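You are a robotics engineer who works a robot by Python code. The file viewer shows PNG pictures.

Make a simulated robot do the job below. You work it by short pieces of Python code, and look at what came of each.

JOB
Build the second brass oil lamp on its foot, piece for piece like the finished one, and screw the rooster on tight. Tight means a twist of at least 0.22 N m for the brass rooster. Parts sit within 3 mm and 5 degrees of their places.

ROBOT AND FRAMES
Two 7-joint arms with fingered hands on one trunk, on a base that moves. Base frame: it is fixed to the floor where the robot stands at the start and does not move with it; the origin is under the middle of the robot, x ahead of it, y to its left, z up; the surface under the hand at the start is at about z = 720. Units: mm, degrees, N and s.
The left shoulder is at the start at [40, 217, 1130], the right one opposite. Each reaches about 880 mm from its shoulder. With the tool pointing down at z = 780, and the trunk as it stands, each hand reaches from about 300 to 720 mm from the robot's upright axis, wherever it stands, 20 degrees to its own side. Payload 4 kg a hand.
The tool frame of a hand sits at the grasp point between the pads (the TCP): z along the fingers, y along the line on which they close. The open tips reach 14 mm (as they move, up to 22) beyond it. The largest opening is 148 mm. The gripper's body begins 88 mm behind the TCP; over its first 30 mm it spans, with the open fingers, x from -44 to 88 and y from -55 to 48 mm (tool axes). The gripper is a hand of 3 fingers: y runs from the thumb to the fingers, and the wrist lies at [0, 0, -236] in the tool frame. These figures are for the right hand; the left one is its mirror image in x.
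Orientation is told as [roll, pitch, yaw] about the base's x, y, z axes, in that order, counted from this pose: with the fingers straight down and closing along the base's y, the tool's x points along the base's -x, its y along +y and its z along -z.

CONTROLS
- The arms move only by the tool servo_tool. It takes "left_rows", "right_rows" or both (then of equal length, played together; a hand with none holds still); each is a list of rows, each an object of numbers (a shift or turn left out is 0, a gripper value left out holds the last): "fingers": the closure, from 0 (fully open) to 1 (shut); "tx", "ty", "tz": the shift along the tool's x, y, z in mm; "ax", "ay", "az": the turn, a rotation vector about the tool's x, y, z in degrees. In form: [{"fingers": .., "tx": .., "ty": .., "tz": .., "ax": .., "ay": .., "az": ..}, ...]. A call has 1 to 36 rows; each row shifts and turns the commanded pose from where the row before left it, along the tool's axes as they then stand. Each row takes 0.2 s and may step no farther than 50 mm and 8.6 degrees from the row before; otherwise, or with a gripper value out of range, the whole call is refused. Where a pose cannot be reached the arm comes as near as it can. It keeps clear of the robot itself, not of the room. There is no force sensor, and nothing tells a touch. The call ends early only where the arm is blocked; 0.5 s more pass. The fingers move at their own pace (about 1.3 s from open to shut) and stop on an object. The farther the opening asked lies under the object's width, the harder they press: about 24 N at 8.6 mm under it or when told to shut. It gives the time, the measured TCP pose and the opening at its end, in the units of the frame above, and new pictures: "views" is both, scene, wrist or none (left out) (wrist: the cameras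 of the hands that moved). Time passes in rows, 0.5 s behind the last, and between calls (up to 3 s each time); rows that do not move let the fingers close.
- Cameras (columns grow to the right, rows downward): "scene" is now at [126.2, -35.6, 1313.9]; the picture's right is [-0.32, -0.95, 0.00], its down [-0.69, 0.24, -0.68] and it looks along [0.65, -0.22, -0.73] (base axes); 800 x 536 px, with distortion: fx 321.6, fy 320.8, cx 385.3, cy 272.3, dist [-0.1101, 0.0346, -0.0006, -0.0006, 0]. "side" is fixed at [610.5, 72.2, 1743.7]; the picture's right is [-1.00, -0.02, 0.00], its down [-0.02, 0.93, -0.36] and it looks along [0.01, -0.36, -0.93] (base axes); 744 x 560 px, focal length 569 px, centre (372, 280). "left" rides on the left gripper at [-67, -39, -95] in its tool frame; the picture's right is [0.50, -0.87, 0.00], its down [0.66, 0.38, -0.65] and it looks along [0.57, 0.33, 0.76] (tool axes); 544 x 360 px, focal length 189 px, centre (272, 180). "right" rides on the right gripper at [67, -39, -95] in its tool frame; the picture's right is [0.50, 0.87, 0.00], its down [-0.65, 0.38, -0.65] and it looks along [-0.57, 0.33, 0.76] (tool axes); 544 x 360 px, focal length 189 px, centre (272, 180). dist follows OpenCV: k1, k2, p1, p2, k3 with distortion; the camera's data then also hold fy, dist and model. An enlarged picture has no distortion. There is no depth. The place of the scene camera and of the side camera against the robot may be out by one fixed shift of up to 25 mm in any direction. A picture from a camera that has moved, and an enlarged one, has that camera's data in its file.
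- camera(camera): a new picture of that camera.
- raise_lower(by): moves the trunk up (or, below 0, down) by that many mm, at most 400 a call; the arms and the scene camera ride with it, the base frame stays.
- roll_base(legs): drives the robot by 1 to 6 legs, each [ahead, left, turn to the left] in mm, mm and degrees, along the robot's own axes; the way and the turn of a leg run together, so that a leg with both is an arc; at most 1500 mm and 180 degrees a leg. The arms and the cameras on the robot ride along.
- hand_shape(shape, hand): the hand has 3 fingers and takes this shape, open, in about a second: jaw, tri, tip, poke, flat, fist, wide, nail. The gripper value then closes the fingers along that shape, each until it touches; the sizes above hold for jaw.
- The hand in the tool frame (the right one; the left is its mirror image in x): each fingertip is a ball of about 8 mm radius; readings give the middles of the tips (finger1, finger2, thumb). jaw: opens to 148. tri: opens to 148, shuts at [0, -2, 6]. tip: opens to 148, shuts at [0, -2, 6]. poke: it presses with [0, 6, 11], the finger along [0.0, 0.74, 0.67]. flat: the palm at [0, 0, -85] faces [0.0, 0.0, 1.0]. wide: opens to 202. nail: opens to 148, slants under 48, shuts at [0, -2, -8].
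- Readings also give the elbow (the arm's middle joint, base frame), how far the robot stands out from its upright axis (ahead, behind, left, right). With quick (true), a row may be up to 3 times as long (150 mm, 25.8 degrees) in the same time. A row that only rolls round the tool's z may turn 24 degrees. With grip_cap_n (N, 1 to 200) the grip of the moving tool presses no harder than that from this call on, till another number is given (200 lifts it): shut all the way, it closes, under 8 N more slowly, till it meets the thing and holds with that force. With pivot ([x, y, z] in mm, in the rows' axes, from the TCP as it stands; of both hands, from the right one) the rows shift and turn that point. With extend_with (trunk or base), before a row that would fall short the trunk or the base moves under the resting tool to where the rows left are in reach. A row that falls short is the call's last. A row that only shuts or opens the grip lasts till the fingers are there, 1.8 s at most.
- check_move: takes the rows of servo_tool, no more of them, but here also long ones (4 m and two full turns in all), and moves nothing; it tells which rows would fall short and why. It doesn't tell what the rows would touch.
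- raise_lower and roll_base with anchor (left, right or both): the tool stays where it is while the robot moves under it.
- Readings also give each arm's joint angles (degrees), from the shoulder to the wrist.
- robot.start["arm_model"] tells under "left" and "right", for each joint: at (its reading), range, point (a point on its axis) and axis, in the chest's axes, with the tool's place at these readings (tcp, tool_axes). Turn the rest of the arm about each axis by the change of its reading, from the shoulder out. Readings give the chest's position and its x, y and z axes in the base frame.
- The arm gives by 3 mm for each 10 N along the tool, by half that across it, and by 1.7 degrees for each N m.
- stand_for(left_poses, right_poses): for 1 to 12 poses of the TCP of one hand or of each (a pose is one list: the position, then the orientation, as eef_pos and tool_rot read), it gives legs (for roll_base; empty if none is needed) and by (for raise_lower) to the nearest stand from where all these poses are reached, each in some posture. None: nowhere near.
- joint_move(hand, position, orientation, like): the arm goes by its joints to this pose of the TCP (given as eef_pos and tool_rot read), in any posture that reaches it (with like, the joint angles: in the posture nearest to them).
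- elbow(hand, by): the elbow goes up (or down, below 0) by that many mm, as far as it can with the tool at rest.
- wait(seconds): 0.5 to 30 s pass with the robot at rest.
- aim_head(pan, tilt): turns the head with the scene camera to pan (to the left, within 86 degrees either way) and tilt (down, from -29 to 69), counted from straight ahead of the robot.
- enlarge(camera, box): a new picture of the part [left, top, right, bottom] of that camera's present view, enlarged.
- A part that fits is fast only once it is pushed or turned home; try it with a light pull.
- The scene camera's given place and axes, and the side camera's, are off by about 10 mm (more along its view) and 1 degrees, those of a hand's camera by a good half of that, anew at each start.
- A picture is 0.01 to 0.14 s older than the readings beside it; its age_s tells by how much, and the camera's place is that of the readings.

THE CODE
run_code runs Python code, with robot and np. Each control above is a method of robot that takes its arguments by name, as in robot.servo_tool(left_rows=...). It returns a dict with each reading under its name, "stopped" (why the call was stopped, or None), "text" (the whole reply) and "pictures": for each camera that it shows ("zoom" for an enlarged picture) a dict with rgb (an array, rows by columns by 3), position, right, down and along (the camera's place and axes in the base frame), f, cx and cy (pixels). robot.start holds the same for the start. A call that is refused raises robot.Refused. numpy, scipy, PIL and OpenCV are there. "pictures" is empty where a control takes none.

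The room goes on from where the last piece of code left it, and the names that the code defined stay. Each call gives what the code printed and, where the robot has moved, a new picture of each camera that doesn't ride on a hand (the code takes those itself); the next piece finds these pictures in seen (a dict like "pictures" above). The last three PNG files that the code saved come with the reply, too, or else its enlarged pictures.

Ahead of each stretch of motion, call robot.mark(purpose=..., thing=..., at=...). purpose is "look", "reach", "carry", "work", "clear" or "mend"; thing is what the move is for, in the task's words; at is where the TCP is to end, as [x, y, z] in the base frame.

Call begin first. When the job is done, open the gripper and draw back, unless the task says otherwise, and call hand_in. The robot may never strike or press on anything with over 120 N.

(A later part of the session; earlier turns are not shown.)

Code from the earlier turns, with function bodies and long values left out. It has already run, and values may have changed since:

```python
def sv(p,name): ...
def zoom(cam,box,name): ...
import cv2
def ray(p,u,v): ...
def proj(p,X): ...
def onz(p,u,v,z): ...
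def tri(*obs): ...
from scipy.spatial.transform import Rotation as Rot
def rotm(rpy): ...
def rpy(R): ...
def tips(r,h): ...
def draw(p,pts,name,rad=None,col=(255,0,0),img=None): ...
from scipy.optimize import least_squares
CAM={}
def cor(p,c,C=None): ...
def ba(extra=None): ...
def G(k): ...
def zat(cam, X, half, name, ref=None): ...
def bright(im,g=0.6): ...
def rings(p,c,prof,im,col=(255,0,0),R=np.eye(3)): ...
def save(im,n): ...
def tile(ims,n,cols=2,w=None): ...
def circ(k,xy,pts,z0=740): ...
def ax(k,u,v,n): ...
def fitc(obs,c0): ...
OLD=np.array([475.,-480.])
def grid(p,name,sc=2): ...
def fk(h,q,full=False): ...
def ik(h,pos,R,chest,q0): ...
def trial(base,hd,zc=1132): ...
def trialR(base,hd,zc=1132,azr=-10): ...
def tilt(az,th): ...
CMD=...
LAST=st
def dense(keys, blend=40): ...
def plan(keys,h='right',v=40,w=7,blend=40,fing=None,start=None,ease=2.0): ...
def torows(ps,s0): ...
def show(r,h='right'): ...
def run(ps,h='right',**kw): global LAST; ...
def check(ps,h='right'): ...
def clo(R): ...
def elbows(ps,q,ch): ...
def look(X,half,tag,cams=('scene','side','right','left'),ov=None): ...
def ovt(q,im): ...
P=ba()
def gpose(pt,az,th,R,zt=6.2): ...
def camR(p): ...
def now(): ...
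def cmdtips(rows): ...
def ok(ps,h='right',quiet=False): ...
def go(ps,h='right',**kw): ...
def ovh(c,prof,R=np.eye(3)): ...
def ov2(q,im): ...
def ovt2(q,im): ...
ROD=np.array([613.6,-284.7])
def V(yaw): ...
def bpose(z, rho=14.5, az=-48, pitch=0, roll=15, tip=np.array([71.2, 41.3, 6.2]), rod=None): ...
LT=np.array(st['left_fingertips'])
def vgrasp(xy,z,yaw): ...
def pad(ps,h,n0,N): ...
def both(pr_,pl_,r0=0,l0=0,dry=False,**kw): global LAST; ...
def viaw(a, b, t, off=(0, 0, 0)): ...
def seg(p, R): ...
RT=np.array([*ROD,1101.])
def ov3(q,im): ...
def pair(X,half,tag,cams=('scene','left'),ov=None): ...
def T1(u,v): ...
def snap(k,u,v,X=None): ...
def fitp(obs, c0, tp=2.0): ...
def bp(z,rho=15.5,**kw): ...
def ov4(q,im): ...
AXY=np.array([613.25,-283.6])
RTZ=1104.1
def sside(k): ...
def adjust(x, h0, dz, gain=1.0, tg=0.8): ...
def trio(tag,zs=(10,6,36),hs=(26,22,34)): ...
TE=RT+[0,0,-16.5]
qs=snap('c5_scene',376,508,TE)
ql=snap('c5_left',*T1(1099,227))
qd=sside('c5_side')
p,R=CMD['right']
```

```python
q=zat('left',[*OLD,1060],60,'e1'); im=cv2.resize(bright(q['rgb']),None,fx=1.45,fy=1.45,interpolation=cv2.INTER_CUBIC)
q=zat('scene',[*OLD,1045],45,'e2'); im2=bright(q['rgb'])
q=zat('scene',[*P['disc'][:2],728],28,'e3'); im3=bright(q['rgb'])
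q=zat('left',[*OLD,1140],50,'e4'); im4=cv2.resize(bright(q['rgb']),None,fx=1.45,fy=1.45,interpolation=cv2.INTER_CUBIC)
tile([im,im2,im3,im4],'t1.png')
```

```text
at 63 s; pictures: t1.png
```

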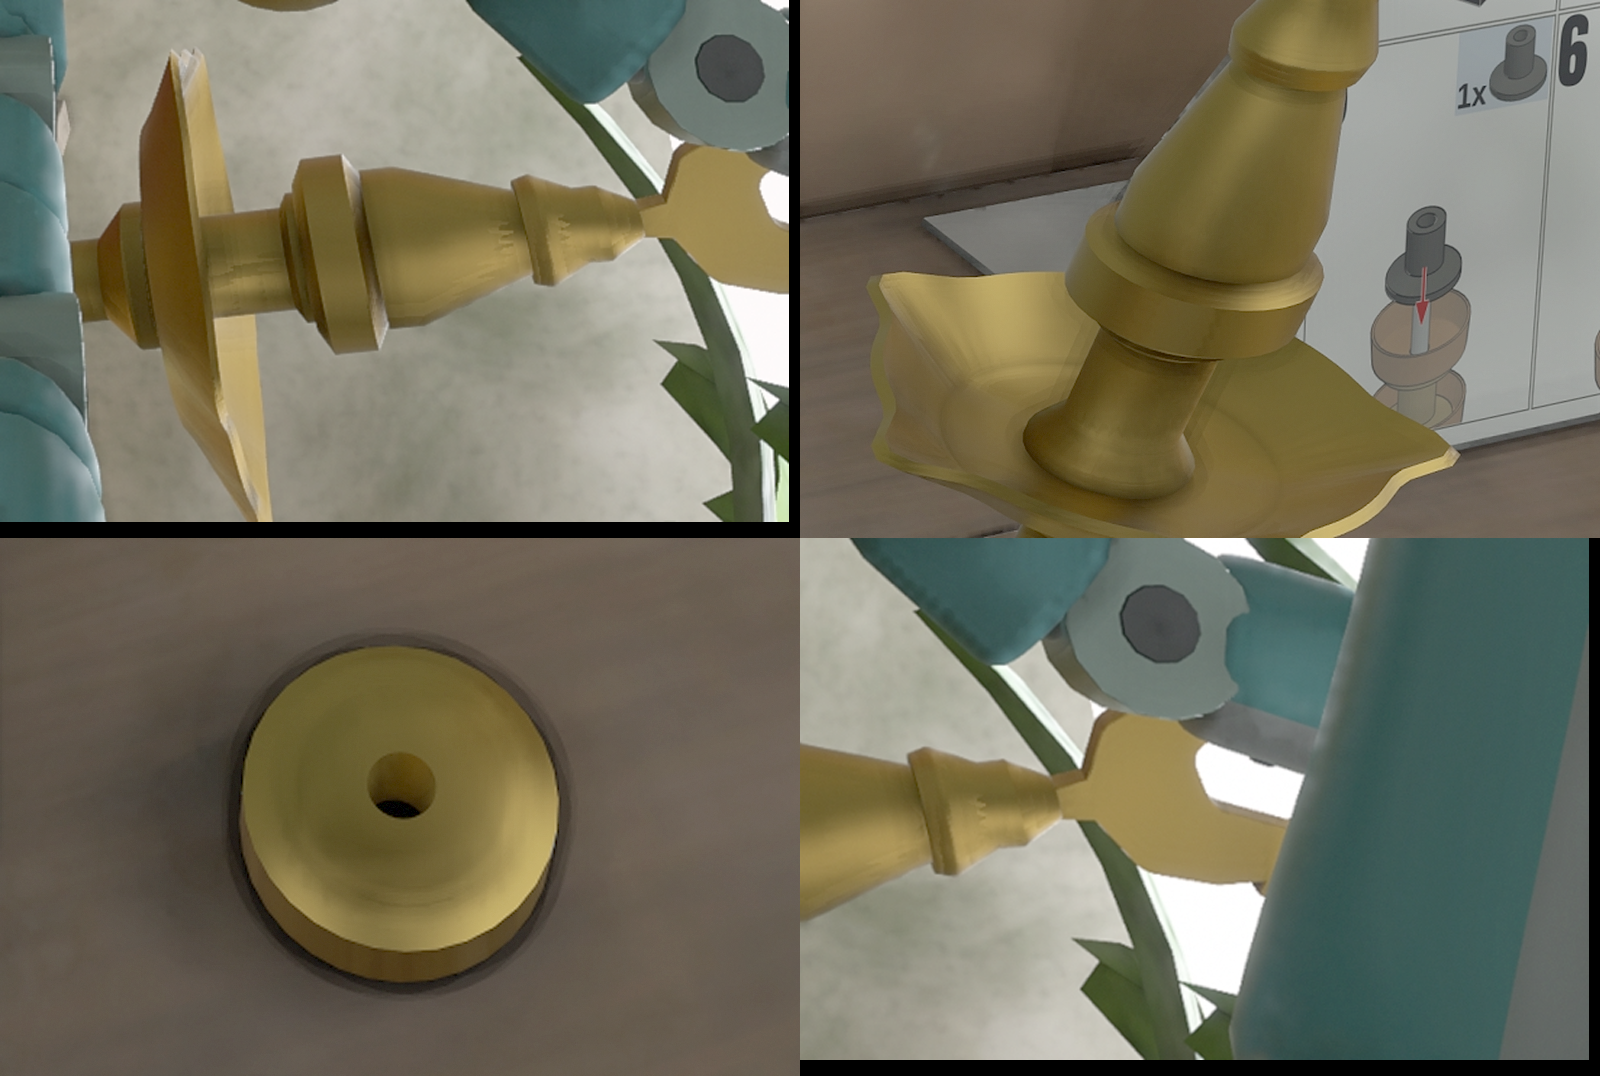

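```python
def spouts(k,pts,c,z,n):
    W=np.array([onz(G(k),u,v,z)[:2] for u,v in pts])-c; a=np.angle(np.exp(1j*n*np.arctan2(W[:,1],W[:,0])).mean())/n
    print(k,'r',np.linalg.norm(W,axis=1).round(0),'az',np.degrees(np.arctan2(W[:,1],W[:,0])).round(0),'->',np.degrees(a).round(1)); return np.degrees(a)
aO=spouts('d7',[(180,182),(223,335),(397,407),(559,340),(586,182)],OLD,897,7)
aB=spouts('d5',[(381,380),(435,270),(549,243),(644,318),(648,447),(555,526),(430,496)],P['big'][:2],741,7)
aOs=spouts('d6',[(133,470),(199,292),(432,294),(521,478)],OLD,1021,5)
aS=spouts('d5',[(100,106),(189,37),(276,88),(246,195),(134,203)],P['small'][:2],737,5)
robot.mark(purpose='carry',thing='vase-shaped stem piece',at=bp(821,rho=14,pitch=10)[0].round(0).tolist())
p,R=CMD['right']
pA=[(p,R,clo(29)),(p,R,None)]+plan([(p+[0,0,42],R)],v=14)
pB=plan([bp(1018-197*k/3,rho=13.5,pitch=10*k/3) for k in (1,2,3)]+[bp(818,rho=18,pitch=10),bp(812,rho=23,pitch=10),bp(809,rho=30,pitch=10),bp(812,rho=42,pitch=10)],h='left',v=[22,24,16,3.5,3.5,4,8],ease=2.5,blend=[0,0,0,3,2,2,3,0])
r=both(pA,pB,l0=3)
Q=look([*ROD,830],55,'c8',cams=('scene','left'))
```

```text
d7 r [80. 86. 88. 87. 82.] az [  -8.   42.   91.  139. -170.] -> -12.1
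d5 r [83. 82. 83. 84. 84. 85. 85.] az [   1.  -51. -102. -154.  154.  104.   52.] -> 0.7
d6 r [59. 56. 57. 61.] az [  20.  -53. -128.  160.] -> 17.8
d5 r [57. 57. 60. 61. 59.] az [ -10.  -87. -157.  132.   61.] -> -12.1
23 rows: every row is in reach
t 69.3 stopped None pos [ 614.2 -286.4 1134.2] err [ 0.3 -1.7  1. ] roterr [ 0.28 -0.    0.21] open 41.9
  tips [[25.7, 14.8, 6.4], [-24.5, 14.3, 6.1], [-0.4, -29.0, 6.4]] q [122.4, 23.2, -120.3, 44.1, -101.0, 124.1, 52.5] elbow [341.2, -337.9, 1304.4] chest [4.0, -1.1, 1132.1]
t 69.3 stopped None pos [ 656.7 -187.   837.2] err [-0.8  2.9 -1.4] roterr [-0.05 -0.01  0.35] open 147.8
  tips [[-71.1, 41.5, 5.9], [70.8, 40.8, 6.2], [-0.4, -82.5, 6.1]] q [39.9, -4.0, -46.3, 67.0, -148.9, 21.3, -1.5] elbow [290.5, 169.9, 863.2] chest [4.0, -1.1, 1132.1]
at 69 s; pictures: scene, side, t1.png
```

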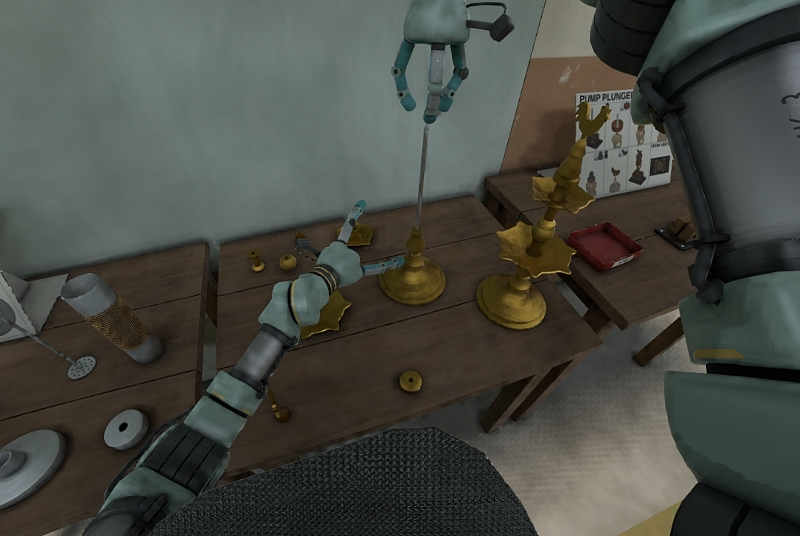

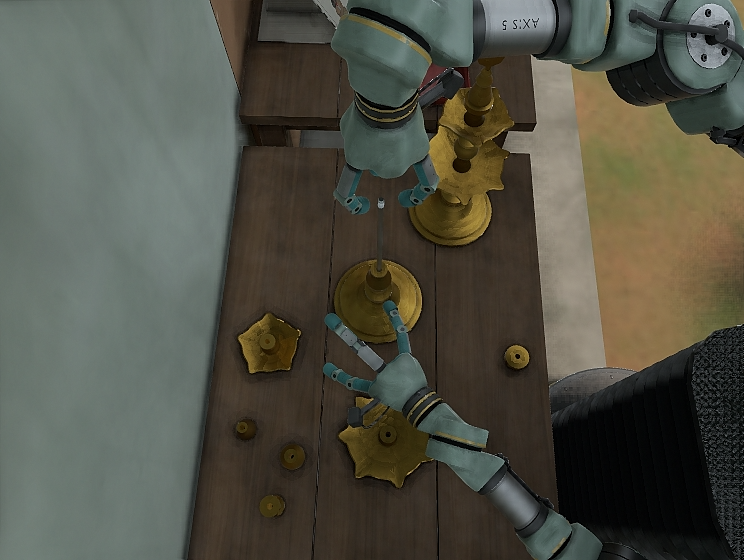

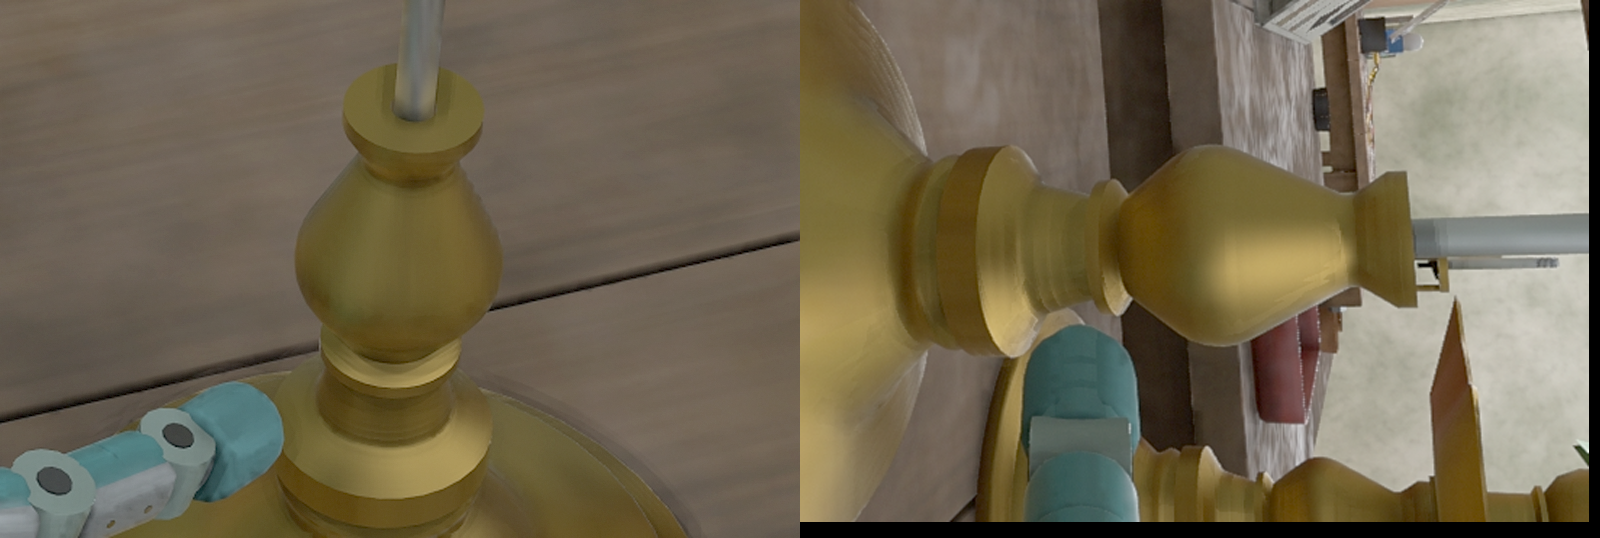

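```python
bxy=P['big'][:2]; gp=vgrasp(bxy,719+28,23)
RB=bpose(1000,pitch=5,az=-40)[1]
WAIT=(np.array([600,105,1030.]),RB)
pB=plan([(np.array([640,-130,915.]),bpose(900,pitch=8,az=-46)[1]),WAIT],h='left',v=[30,42],blend=[0,50,0])
pA=plan([(np.array([605,-190,1125.]),V(14)),(np.array([*gp[0][:2],900]),V(23)),(gp[0]+[0,0,32],gp[1])],v=[30,42,28],blend=[0,45,60,0],fing=clo(29))
q=np.array(LAST['left_joint angles']); ch=(np.array(LAST['chest position']),0)
for p,R,f in pB[::2]+pB[-1:]:
    q,e,pts=ik('left',p,R,ch,q); print(p.round(0),round(e,1),q.round(0),'elbow',pts[3].round(0),'wrist',pts[5].round(0))
def gap(pA,pB,r0=0,l0=0):
    N=max(r0+len(pA),l0+len(pB)); a=pad(pA,'right',r0,N); b=pad(pB,'left',l0,N)
    print([int(min(np.linalg.norm(x-y)-r1-r2 for x,r1 in seg(*u[:2]) for y,r2 in seg(*w[:2])[:3]+[(w[0]+w[1]@t,10) for t in LT]+[(w[0]+w[1]@[-72,-42,-100],25)])) for u,w in zip(a,b)])
gap(pA,pB,r0=5); both(pA,pB,r0=5,dry=True)
zoom('scene',[0,230,220,536],'nb'); CAM['nb']='scene'
```

```text
[ 656. -186.  844.] 0.0 [  40.   -4.  -46.   68. -149.   22.   -1.] elbow [292. 172. 867.] wrist [500. -13. 885.]
[ 647. -155.  883.] 0.0 [  38.   -0.  -42.   80. -157.   32.    1.] elbow [284. 195. 857.] wrist [488.  15. 919.]
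[ 636. -108.  924.] 0.0 [  37.    5.  -39.   93. -160.   41.    4.] elbow [279. 232. 853.] wrist [473.  59. 956.]
[624. -37. 960.] 0.0 [  36.   14.  -35.  104. -159.   47.    6.] elbow [272. 288. 855.] wrist [455. 124. 988.]
[612.  34. 995.] 0.0 [  36.   23.  -30.  113. -155.   51.    7.] elbow [261. 346. 868.] wrist [ 437.  190. 1020.]
[ 602.   96. 1026.] 0.0 [  35.   31.  -25.  117. -148.   52.    8.] elbow [247. 395. 886.] wrist [ 422.  248. 1047.]
[ 600.  105. 1030.] 0.0 [  35.   33.  -24.  118. -147.   52.    8.] elbow [245. 402. 889.] wrist [ 420.  256. 1051.]
[174, 165, 155, 152, 158, 170, 175, 171, 160, 141, 125, 104, 82, 68, 51, 38, 36, 31, 27, 21, 20]
21 rows: every row is in reach
nb 1.60 times; it has an f, cx and cy of its own 514.7 729.6 73.4
at 69 s; pictures: scene, side, nb.png
```

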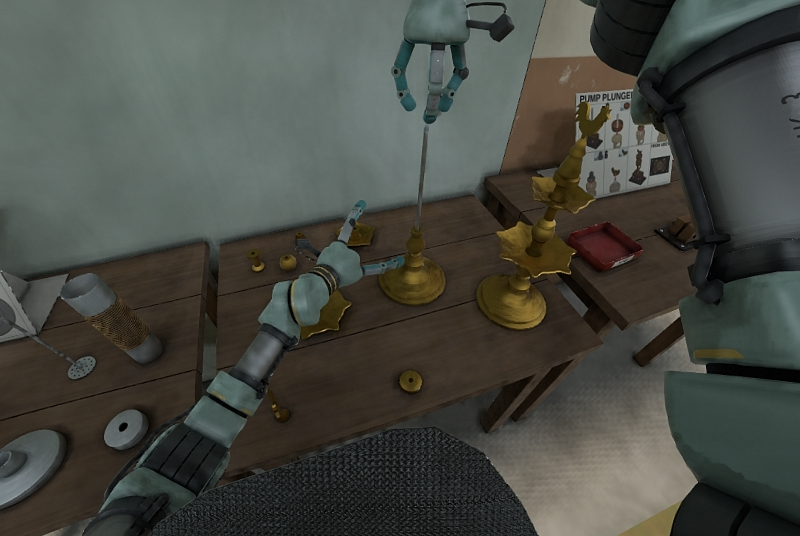

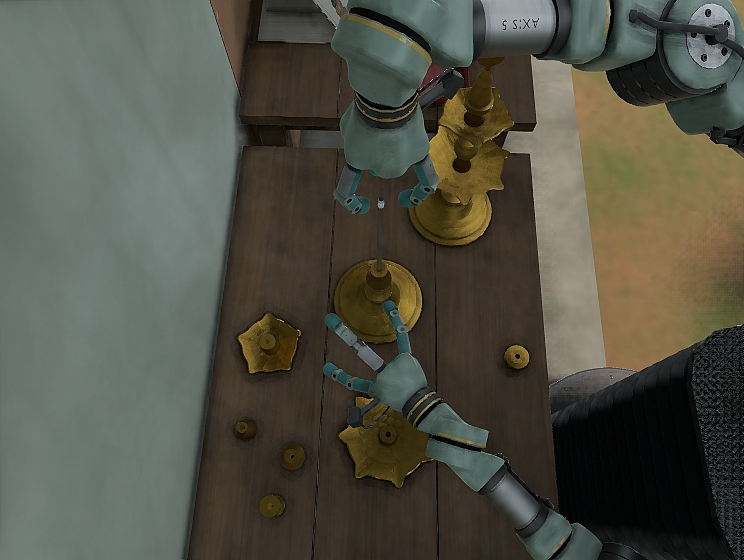

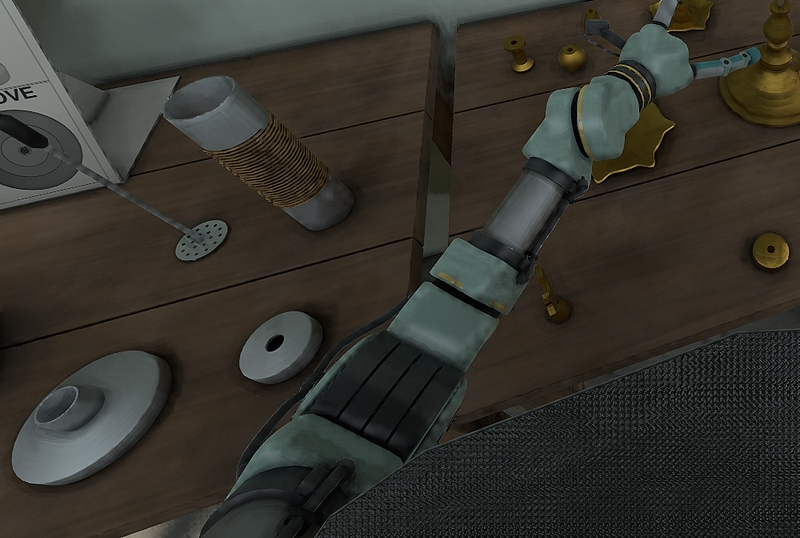

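```python
WAIT=(np.array([590,130,1030.]),RB)
pB=plan([(np.array([640,-130,915.]),bpose(900,pitch=8,az=-46)[1]),WAIT],h='left',v=[30,42],blend=[0,50,0])
gap(pA,pB,r0=6)
robot.mark(purpose='reach',thing='large dish',at=gp[0].round(0).tolist())
r=both(pA,pB,r0=6)
def ov4(q,im): rings(q,[*bxy,718.5],[(5,16),(40,14),(40,4.5)],im,(0,120,255)); draw(q,tips(LAST,'right'),None,8,img=im)
Q=look([*bxy,760],50,'f1',cams=('scene','right'),ov=ov4)
```

```text
[174, 165, 156, 152, 157, 174, 191, 196, 188, 179, 164, 151, 131, 109, 93, 78, 65, 62, 58, 52, 47, 46]
22 rows: every row is in reach
t 75.1 stopped None pos [592.9 -39.8 784.6] err [-0.7  0.4 -0.5] roterr [-0.05 -0.13 -0.  ] open 41.9
  tips [[25.7, 14.8, 6.4], [-24.5, 14.3, 6.1], [-0.4, -29.0, 6.4]] q [87.1, 7.0, -108.6, 60.1, -107.8, 85.5, 94.7] elbow [405.7, -233.3, 1102.8] chest [4.2, -0.6, 1132.5]
t 75.1 stopped None pos [ 585.2  131.3 1028.7] err [-4.8  1.3 -1.3] roterr [ 0.32  0.02 -0.4 ] open 147.8
  tips [[-71.1, 41.5, 5.9], [70.8, 40.8, 6.2], [-0.4, -82.5, 6.1]] q [31.9, 36.3, -20.7, 120.8, -142.4, 50.9, 6.0] elbow [222.3, 426.9, 886.7] chest [4.2, -0.6, 1132.5]
at 75 s; pictures: scene, side, t1.png
```

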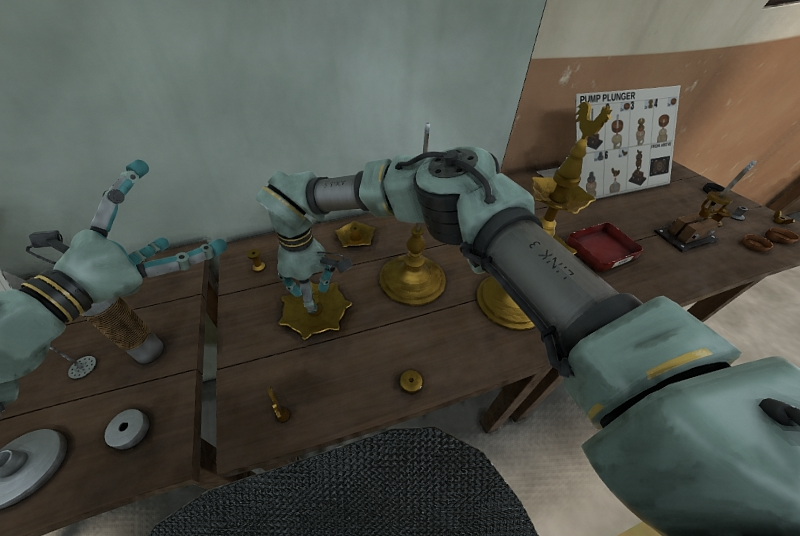

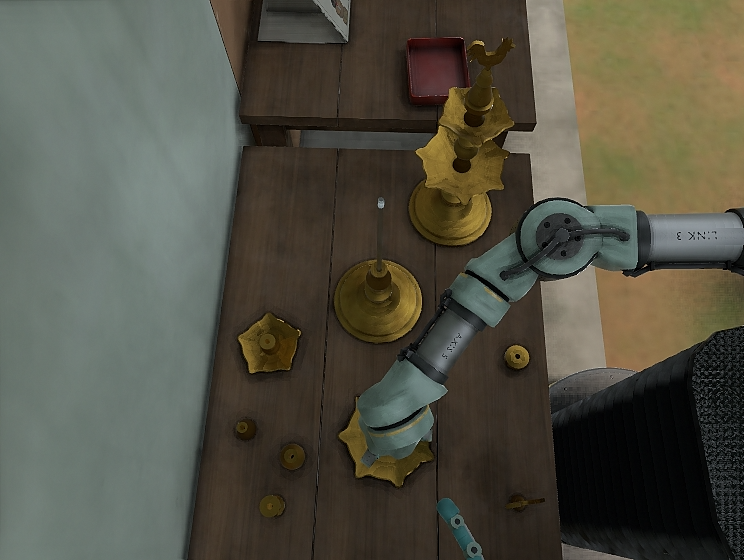

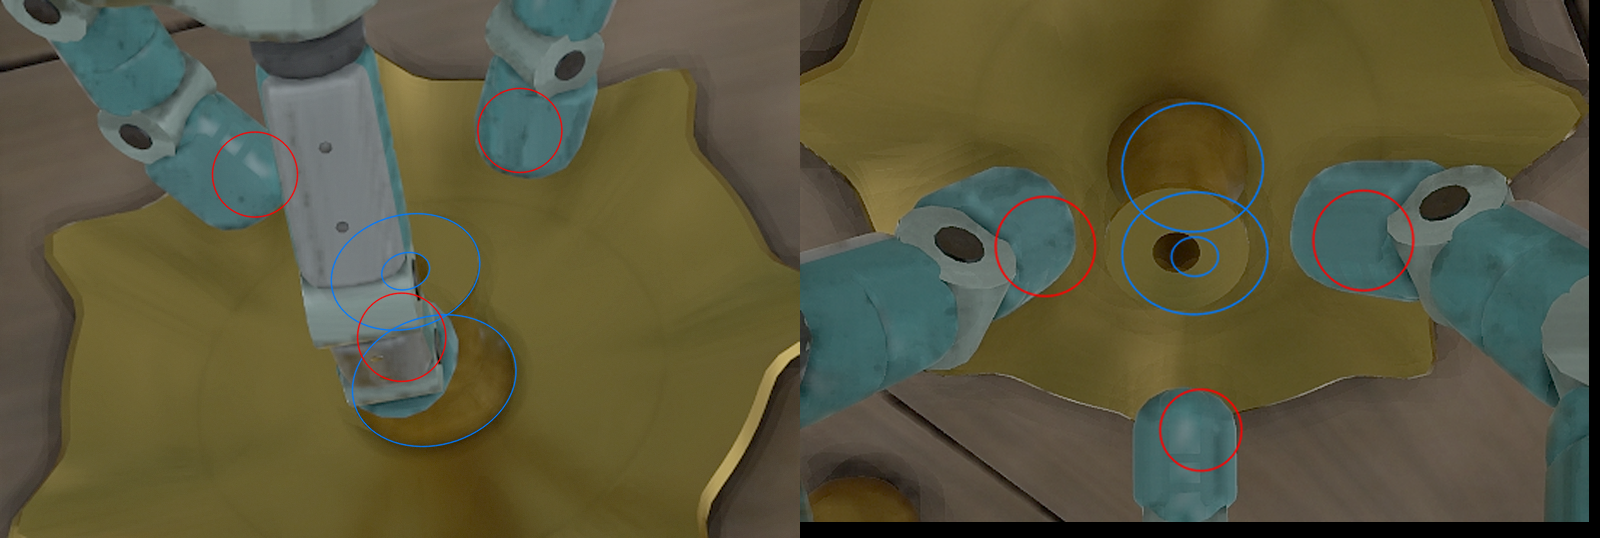

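```python
ps=plan([(gp[0]+[1.0,-0.8,0.5],gp[1])],v=11); p,R,_=ps[-1]; ps+=[(p,R,None),(p,R,1.0),(p,R,None)]
r=go(ps,grip_cap_n=24)
def ov4(q,im): rings(q,[*bxy,718.5],[(5,16),(40,14),(40,4.5)],im,(0,120,255))
Q=look([*bxy,745],48,'f2',cams=('scene','right'),ov=ov4)
```

```text
t 78.0 stopped None pos [593.4 -41.8 752.6] err [-1.2 -0.8 -1. ] roterr [-0.09 -0.04 -0.  ] open 16.8
  tips [[11.9, 6.5, 4.5], [-15.6, 9.0, 5.9], [0.0, -15.7, 6.2]] q [83.8, 6.1, -109.0, 57.4, -108.6, 82.9, 94.6] elbow [403.8, -229.0, 1078.2] chest [4.4, -0.6, 1132.5]
at 78 s; pictures: scene, side, t1.png
```

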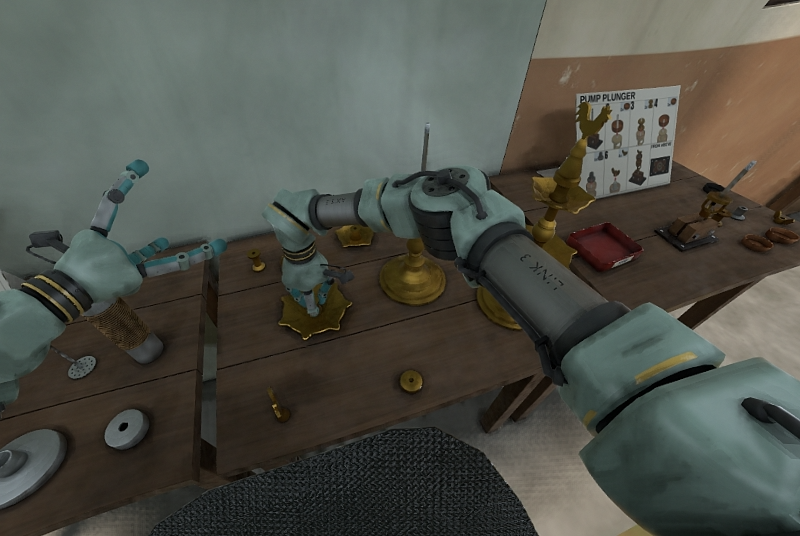

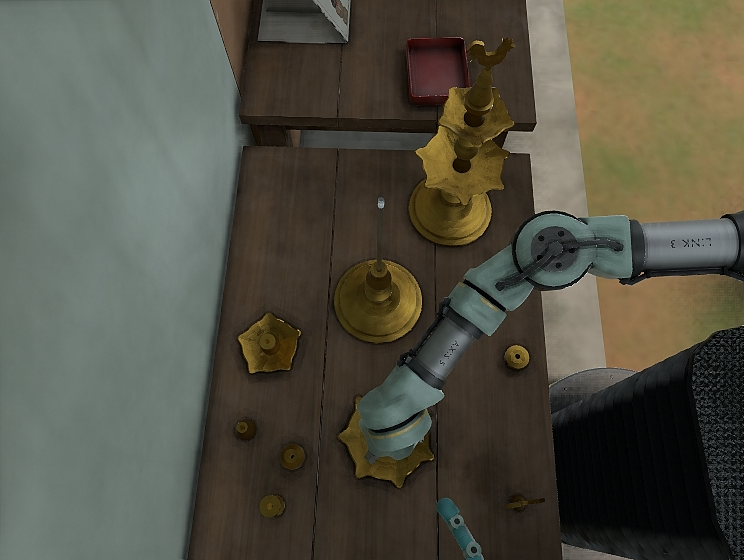

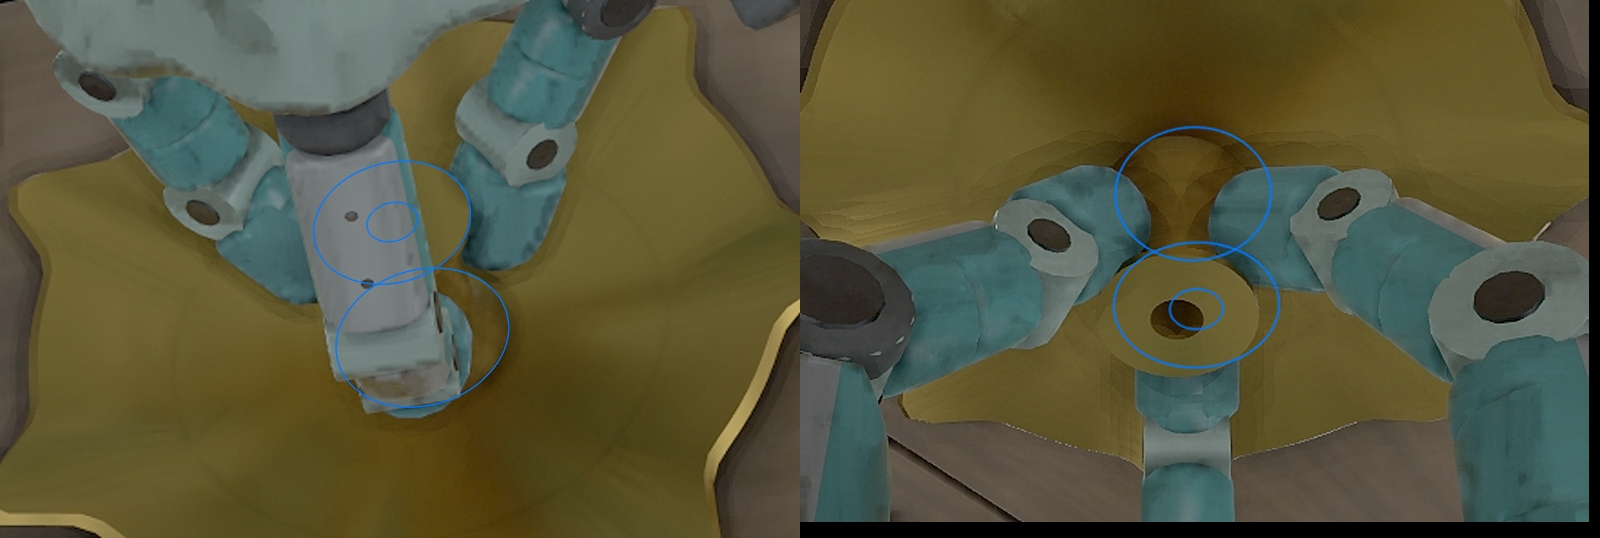

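```python
p,R=CMD['right']
pA=plan([(p+[0,-6,50],R),(np.array([600,-130,950.]),V(19)),(np.array([602,-150,1160.]),V(15)),(np.array([*(AXY+[0,0]),RTZ+11+35.1]),V(10))],v=[20,36,40,24],blend=[0,20,60,32,0])
KD=dict(roll=32,pitch=-2)
pB=plan([(np.array([630,-40,1030.]),bpose(1000,az=-45,roll=26,pitch=0)[1]),bp(1040,rho=60,**KD),bp(1040,rho=14.5,**KD)],h='left',v=[40,40,14],blend=[0,50,20,0])
print(len(pA),len(pB)); l0=len(pA)-5
a=pad(pA,'right',0,l0+len(pB)); b=pad(pB,'left',l0,l0+len(pB))
for u,w in zip(a,b):
    c=u[0]-[0,0,25]; pts=[w[0]+w[1]@t for t in LT]+[w[0]+w[1]@[0,0,-100]]; rr=[10,10,10,50]
    d=[np.hypot(max(0,np.linalg.norm((x-c)[:2])-85),max(0,abs(x[2]-c[2])-12))-r_ for x,r_ in zip(pts,rr)]
    print(int(min(d)),int(np.hypot(max(0,np.linalg.norm(c[:2]-ROD)-85),max(0,u[0][2]-35-1104))),end=' | ')
print(); both(pA,pB,l0=l0,dry=True)
q=np.array(LAST['left_joint angles'])
for p_,R_,f in pB[::3]+pB[-1:]+[(*bp(960,rho=14,**KD),0),(*bp(885,rho=14,**KD),0)]:
    q,e,pts=ik('left',p_,R_,ch,q); print(p_.round(0),round(e,1),q.round(0),'elbow',pts[3].round(0),'wrist',pts[5].round(0))
```

```text
20 13
252 158 | 240 157 | 221 154 | 199 145 | 174 128 | 153 110 | 137 93 | 125 79 | 117 69 | 115 63 | 120 60 | 132 56 | 153 52 | 181 37 | 201 20 | 211 16 | 203 14 | 187 12 | 166 11 | 136 11 | 104 11 | 78 11 | 63 11 | 59 11 | 53 11 | 45 11 | 39 11 | 38 11 | 
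28 rows: every row is in reach
[ 592.  120. 1030.] 0.0 [  33.   34.  -22.  119. -143.   51.    6.] elbow [233. 412. 888.] wrist [ 413.  272. 1050.]
[ 617.   14. 1030.] 0.0 [  37.   18.  -27.  111. -153.   51.   10.] elbow [275. 316. 866.] wrist [ 446.  177. 1037.]
[ 640. -102. 1036.] 0.0 [  41.    2.  -31.   98. -158.   47.   11.] elbow [299. 211. 871.] wrist [ 478.   69. 1032.]
[ 657. -185. 1041.] 0.0 [  45.   -9.  -32.   84. -158.   40.   12.] elbow [310. 141. 894.] wrist [ 500.  -10. 1033.]
[ 667. -211. 1041.] 0.0 [  47.  -13.  -32.   78. -158.   37.   11.] elbow [315. 120. 907.] wrist [ 509.  -36. 1033.]
[ 667. -211. 1041.] 0.0 [  47.  -13.  -32.   78. -158.   37.   11.] elbow [315. 120. 907.] wrist [ 509.  -36. 1033.]
[ 667. -211.  961.] 0.0 [  43.  -10.  -38.   71. -146.   22.    8.] elbow [300. 136. 885.] wrist [509. -36. 953.]
[ 667. -211.  886.] 0.0 [  45.   -5.  -54.   60. -134.    1.   18.] elbow [310. 159. 888.] wrist [509. -36. 878.]
at 78 s; pictures: scene, side
```

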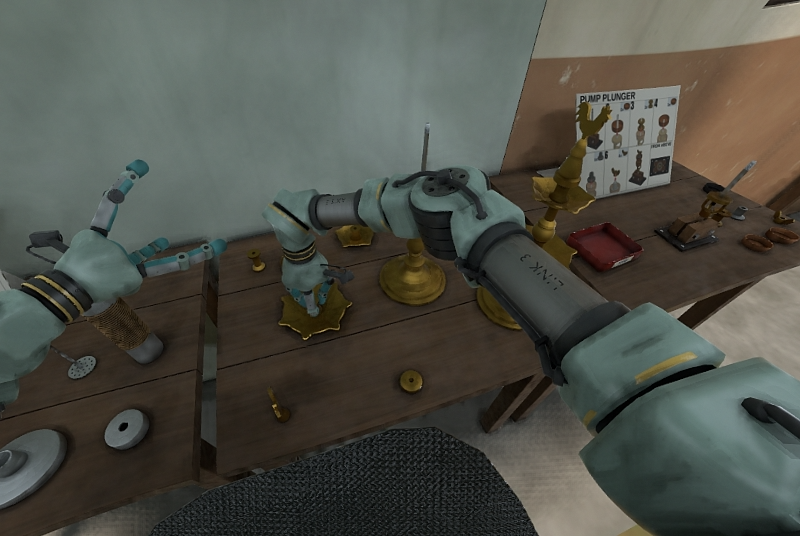

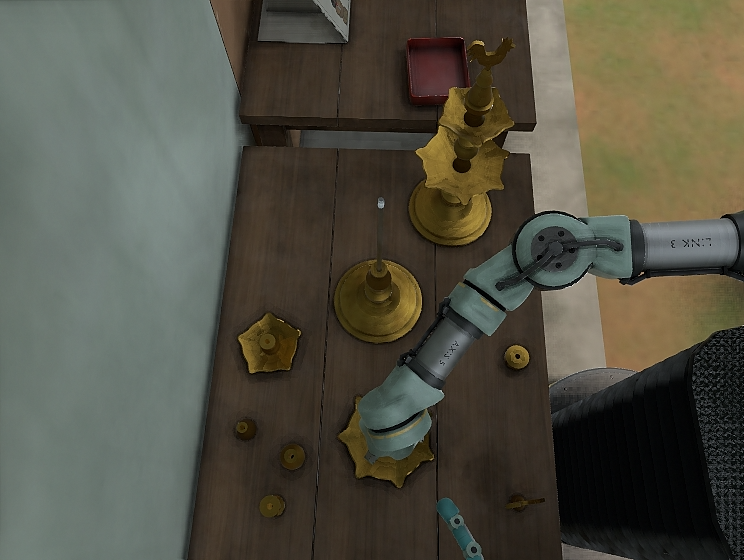

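```python
pA=plan([(p+[0,-6,50],R),(np.array([600,-130,950.]),V(19)),(np.array([600,-145,1172.]),V(15)),(np.array([*AXY,RTZ+12+35.1]),V(10))],v=[18,36,38,24],blend=[0,20,60,32,0])
robot.mark(purpose='carry',thing='large dish',at=[613,-284,1092])
r=both(pA,pB,l0=len(pA)-5)
trio('f3',zs=(12,8,40),hs=(70,45,60))
```

```text
29 rows: every row is in reach
t 85.3 stopped None pos [ 612.3 -284.9 1153. ] err [-1.  -1.3  1.8] roterr [0.  0.  0.1] open 15.4
  tips [[11.0, 6.1, 4.7], [-14.8, 8.6, 6.0], [0.0, -15.7, 6.2]] q [123.7, 20.1, -123.6, 38.6, -101.1, 128.5, 46.8] elbow [342.8, -318.5, 1310.3] chest [4.2, -1.7, 1131.3]
t 85.3 stopped None pos [ 665.3 -208.8 1038.8] err [-1.4  2.2 -2.7] roterr [ 0.28 -0.25  0.12] open 147.8
  tips [[-71.1, 41.5, 5.9], [70.8, 40.8, 6.2], [-0.4, -82.5, 6.1]] q [45.9, -12.5, -31.9, 79.6, -159.0, 37.3, 11.1] elbow [310.1, 122.3, 901.5] chest [4.2, -1.7, 1131.3]
at 85 s; pictures: scene, side, t1.png
```

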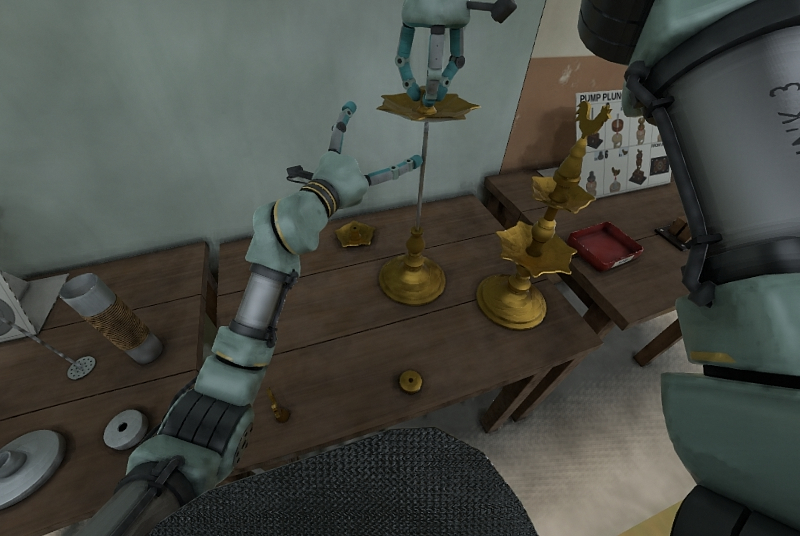

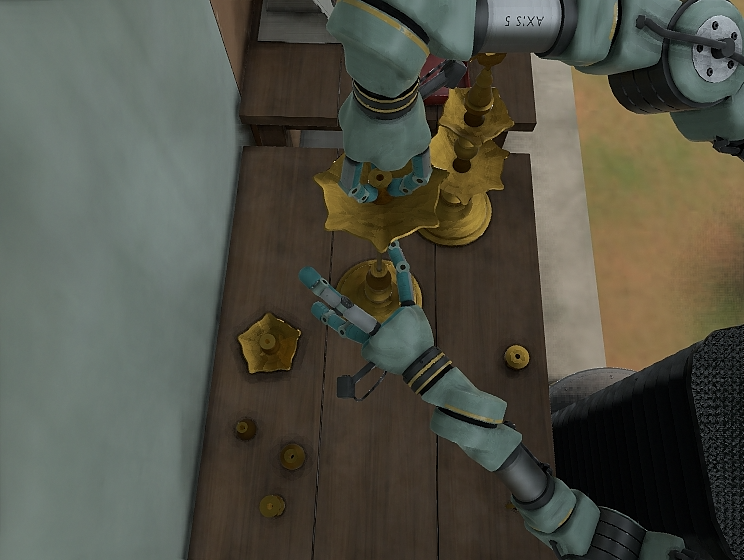

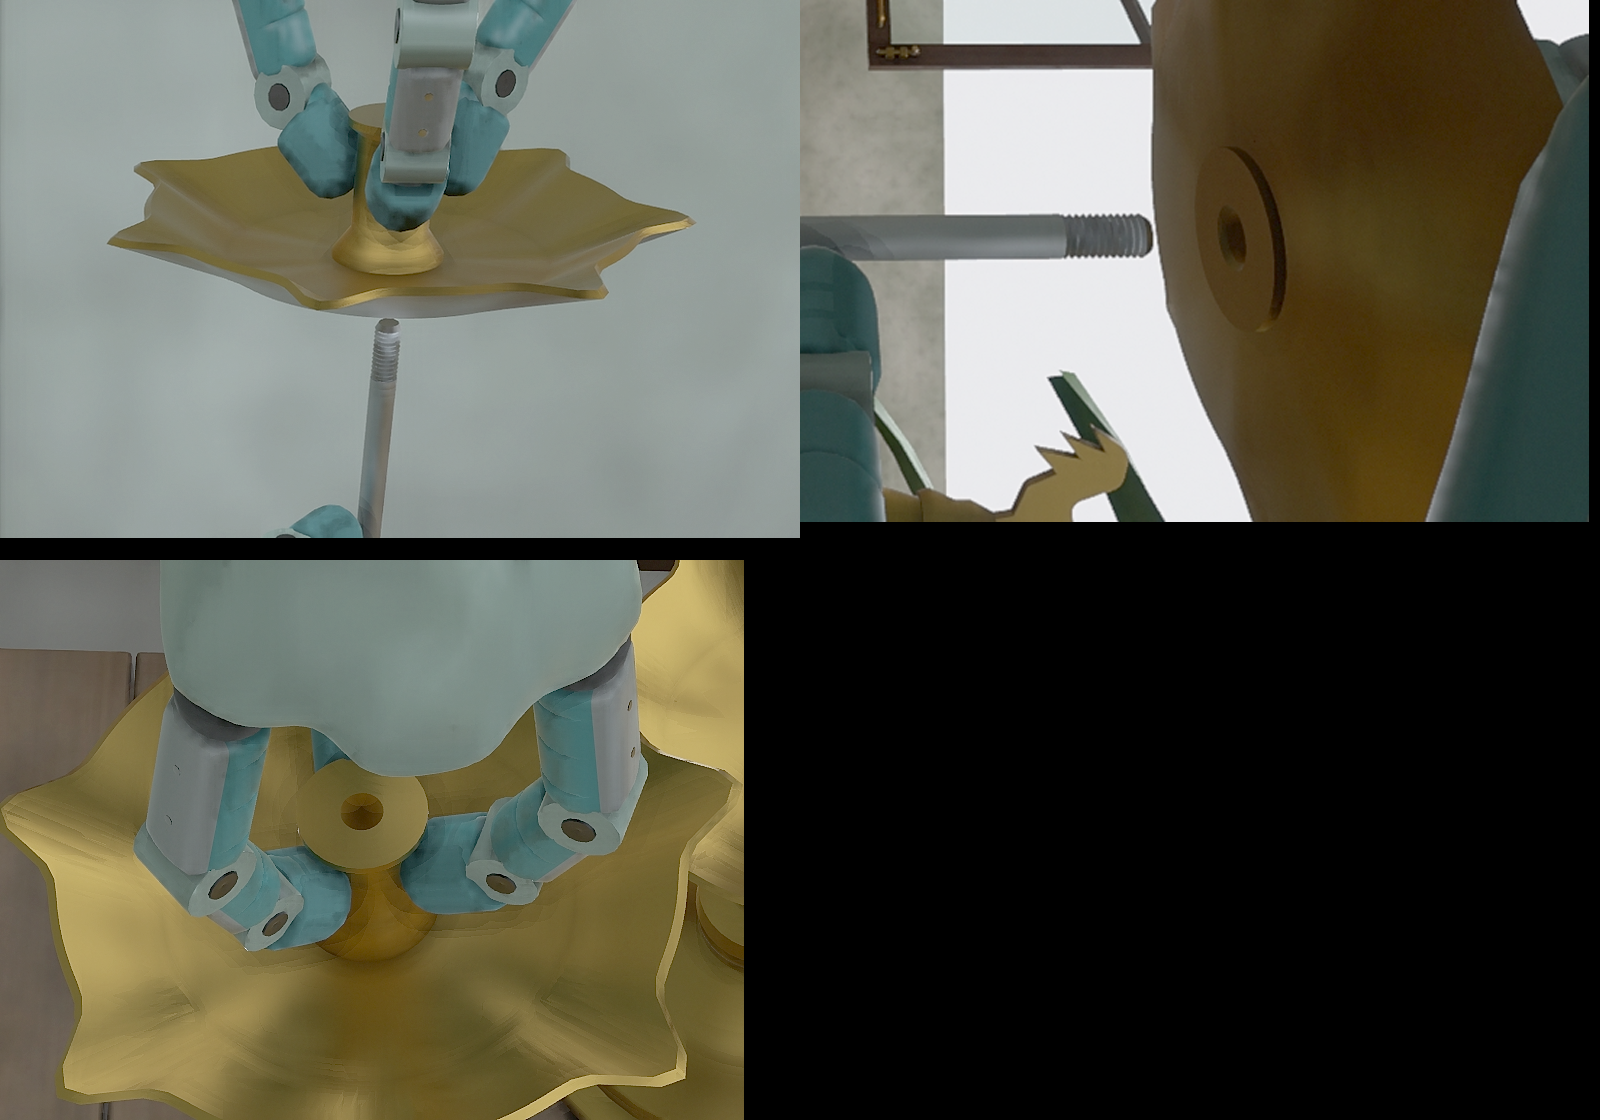

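```python
def fitd(pts,sp,n,c0,yaw0,r0,z0):
    # pts: (camera,u,v,z) axis points; sp: (camera,u,v) spout tips
    def f(x):
        Rm=Rot.from_rotvec(np.radians([x[3],x[4],0])).as_matrix(); out=[]
        for q,u,v,z in pts:
            s=((x[:3]-q['position'])@q['along'])/q['f']; out+=list((proj(q,x[:3]+Rm@[0,0,z])[0]-[u,v])*s/0.25)
        a=np.radians(x[5]+360/n*np.arange(n)); S_=x[:3]+np.stack([x[6]*np.cos(a),x[6]*np.sin(a),x[7]+0*a],1)@Rm.T
        for q,u,v in sp:
            s=((x[:3]-q['position'])@q['along'])/q['f']; e=proj(q,S_)-[u,v]; out+=list(e[np.argmin((e**2).sum(1))]*s/0.8)
        return np.array(out)
    s=least_squares(f,[*c0,0,0,yaw0,r0,z0]); print('bottom - rod tip',(s.x[:3]-RT).round(2),'tilt',s.x[3:5].round(2),'yaw,r,z',s.x[5:].round(1),'res',s.fun.round(1)); return s.x
qs=snap('f3_scene',388,322); ql=snap('f3_left',*T1(1148,235)); qd=sside('f3_side')
x=fitd([(ql,*T1(1232,238),0),(qd,362,251,40),(qs,388,255,5)],[(qs,108,242),(qs,135,165),(qs,565,152),(qs,694,222),(qs,607,292),(qs,320,302),(qd,2,258),(qd,737,222),(qd,685,515),(qd,63,530)],7,RT+[0,0,14],-12,84,22)
```

```text
bottom - rod tip [-0.35  2.27 13.83] tilt [1.49 3.67] yaw,r,z [-11.4  83.7  16.6] res [-0.1  0.6  0.  -0.3 -0.2 -0.   0.8 -0.6  0.5  0.4 -1.4  0.5  0.4 -0.7
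 -1.3  0.3 -0.2  0.7 -1.4 -1.5  0.9 -0.2 -0.5 -1.  -0.2  1.3]
at 85 s; pictures: none, as the robot has not moved
```

```python
t=adjust(x,35,-8.5,gain=1.0,tg=0.95); t=(t[0]+[0.8,0,0],t[1])
r=go(plan([t],v=4,w=1.5,ease=1))
trio('f4',zs=(12,4,40),hs=(70,30,60))
```

```text
t 86.8 stopped None pos [ 612.5 -285.2 1143.4] err [ 0.2 -0.2  0.8] roterr [0.2  0.03 0.16] open 15.4
  tips [[11.0, 6.1, 4.7], [-14.8, 8.6, 6.0], [0.0, -15.7, 6.2]] q [124.8, 25.1, -119.2, 50.5, -101.8, 120.3, 58.6] elbow [330.3, -350.8, 1310.9] chest [4.2, -1.7, 1131.3]
at 87 s; pictures: scene, side, t1.png
```

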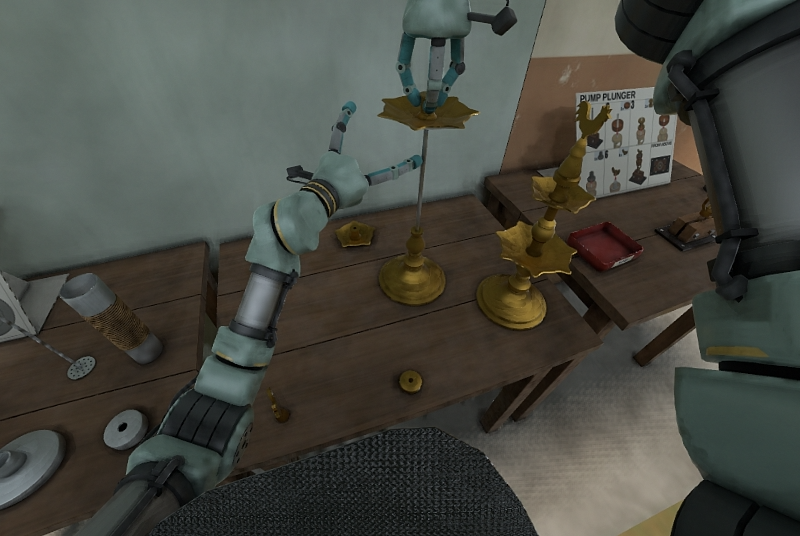

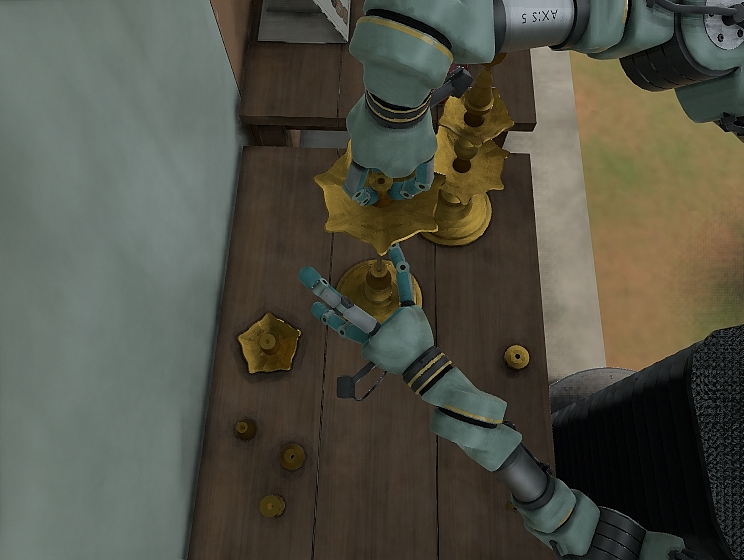

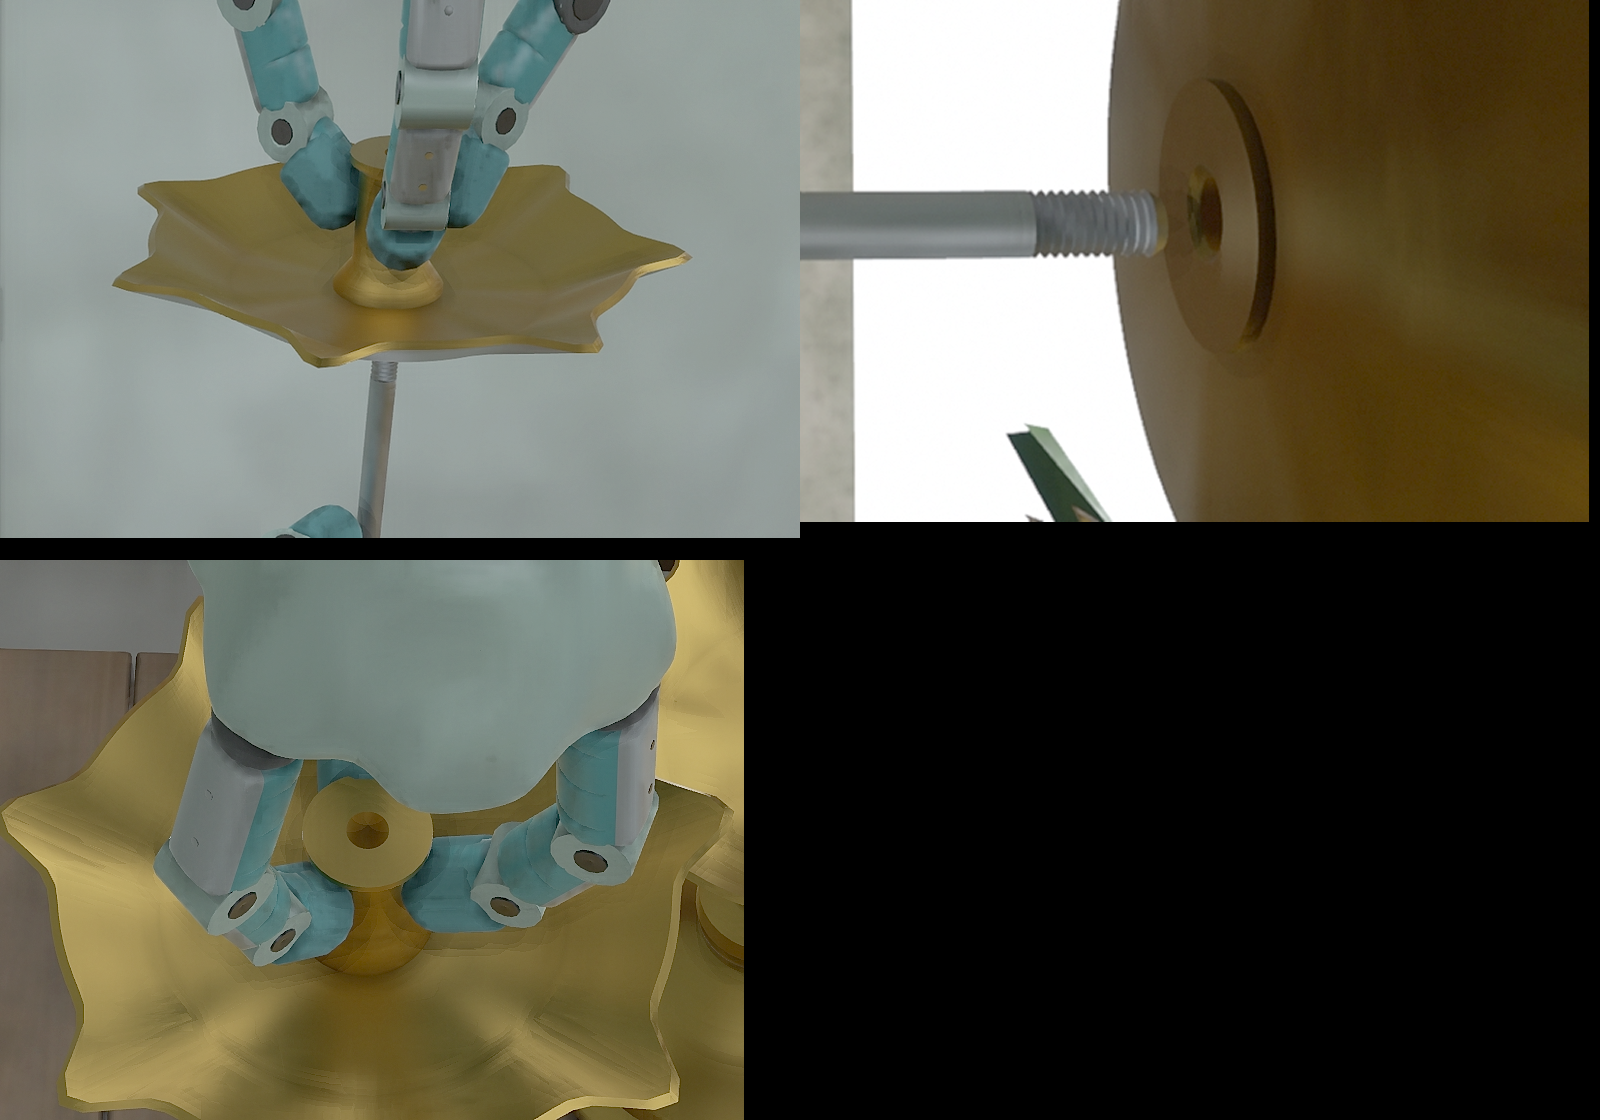

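```python
qs=snap('f4_scene',381,379,TE); ql=snap('f4_left',*T1(1160,223)); qd=sside('f4_side')
x=fitd([(ql,*T1(1204,214),0),(qd,367,270,40),(qs,389,287,5)],[(qs,112,285),(qs,139,188),(qs,560,169),(qs,691,258),(qs,599,347),(qs,320,361),(qd,3,256),(qd,731,249),(qd,678,535),(qd,66,537)],7,RT+[0,0,4],-12,84,17)
```

```text
bottom - rod tip [0.81 0.29 4.8 ] tilt [0.09 0.11] yaw,r,z [-11.3  83.6  16.6] res [-1.   0.9  0.6 -1.1 -1.3 -0.6  1.1 -0.5  0.4  0.3  0.3  0.4 -0.3 -1.1
 -0.8  0.1 -0.1  0.6 -1.4 -0.3  0.2 -0.4 -0.7 -0.  -0.4  1.1]
at 87 s; pictures: none, as the robot has not moved
```

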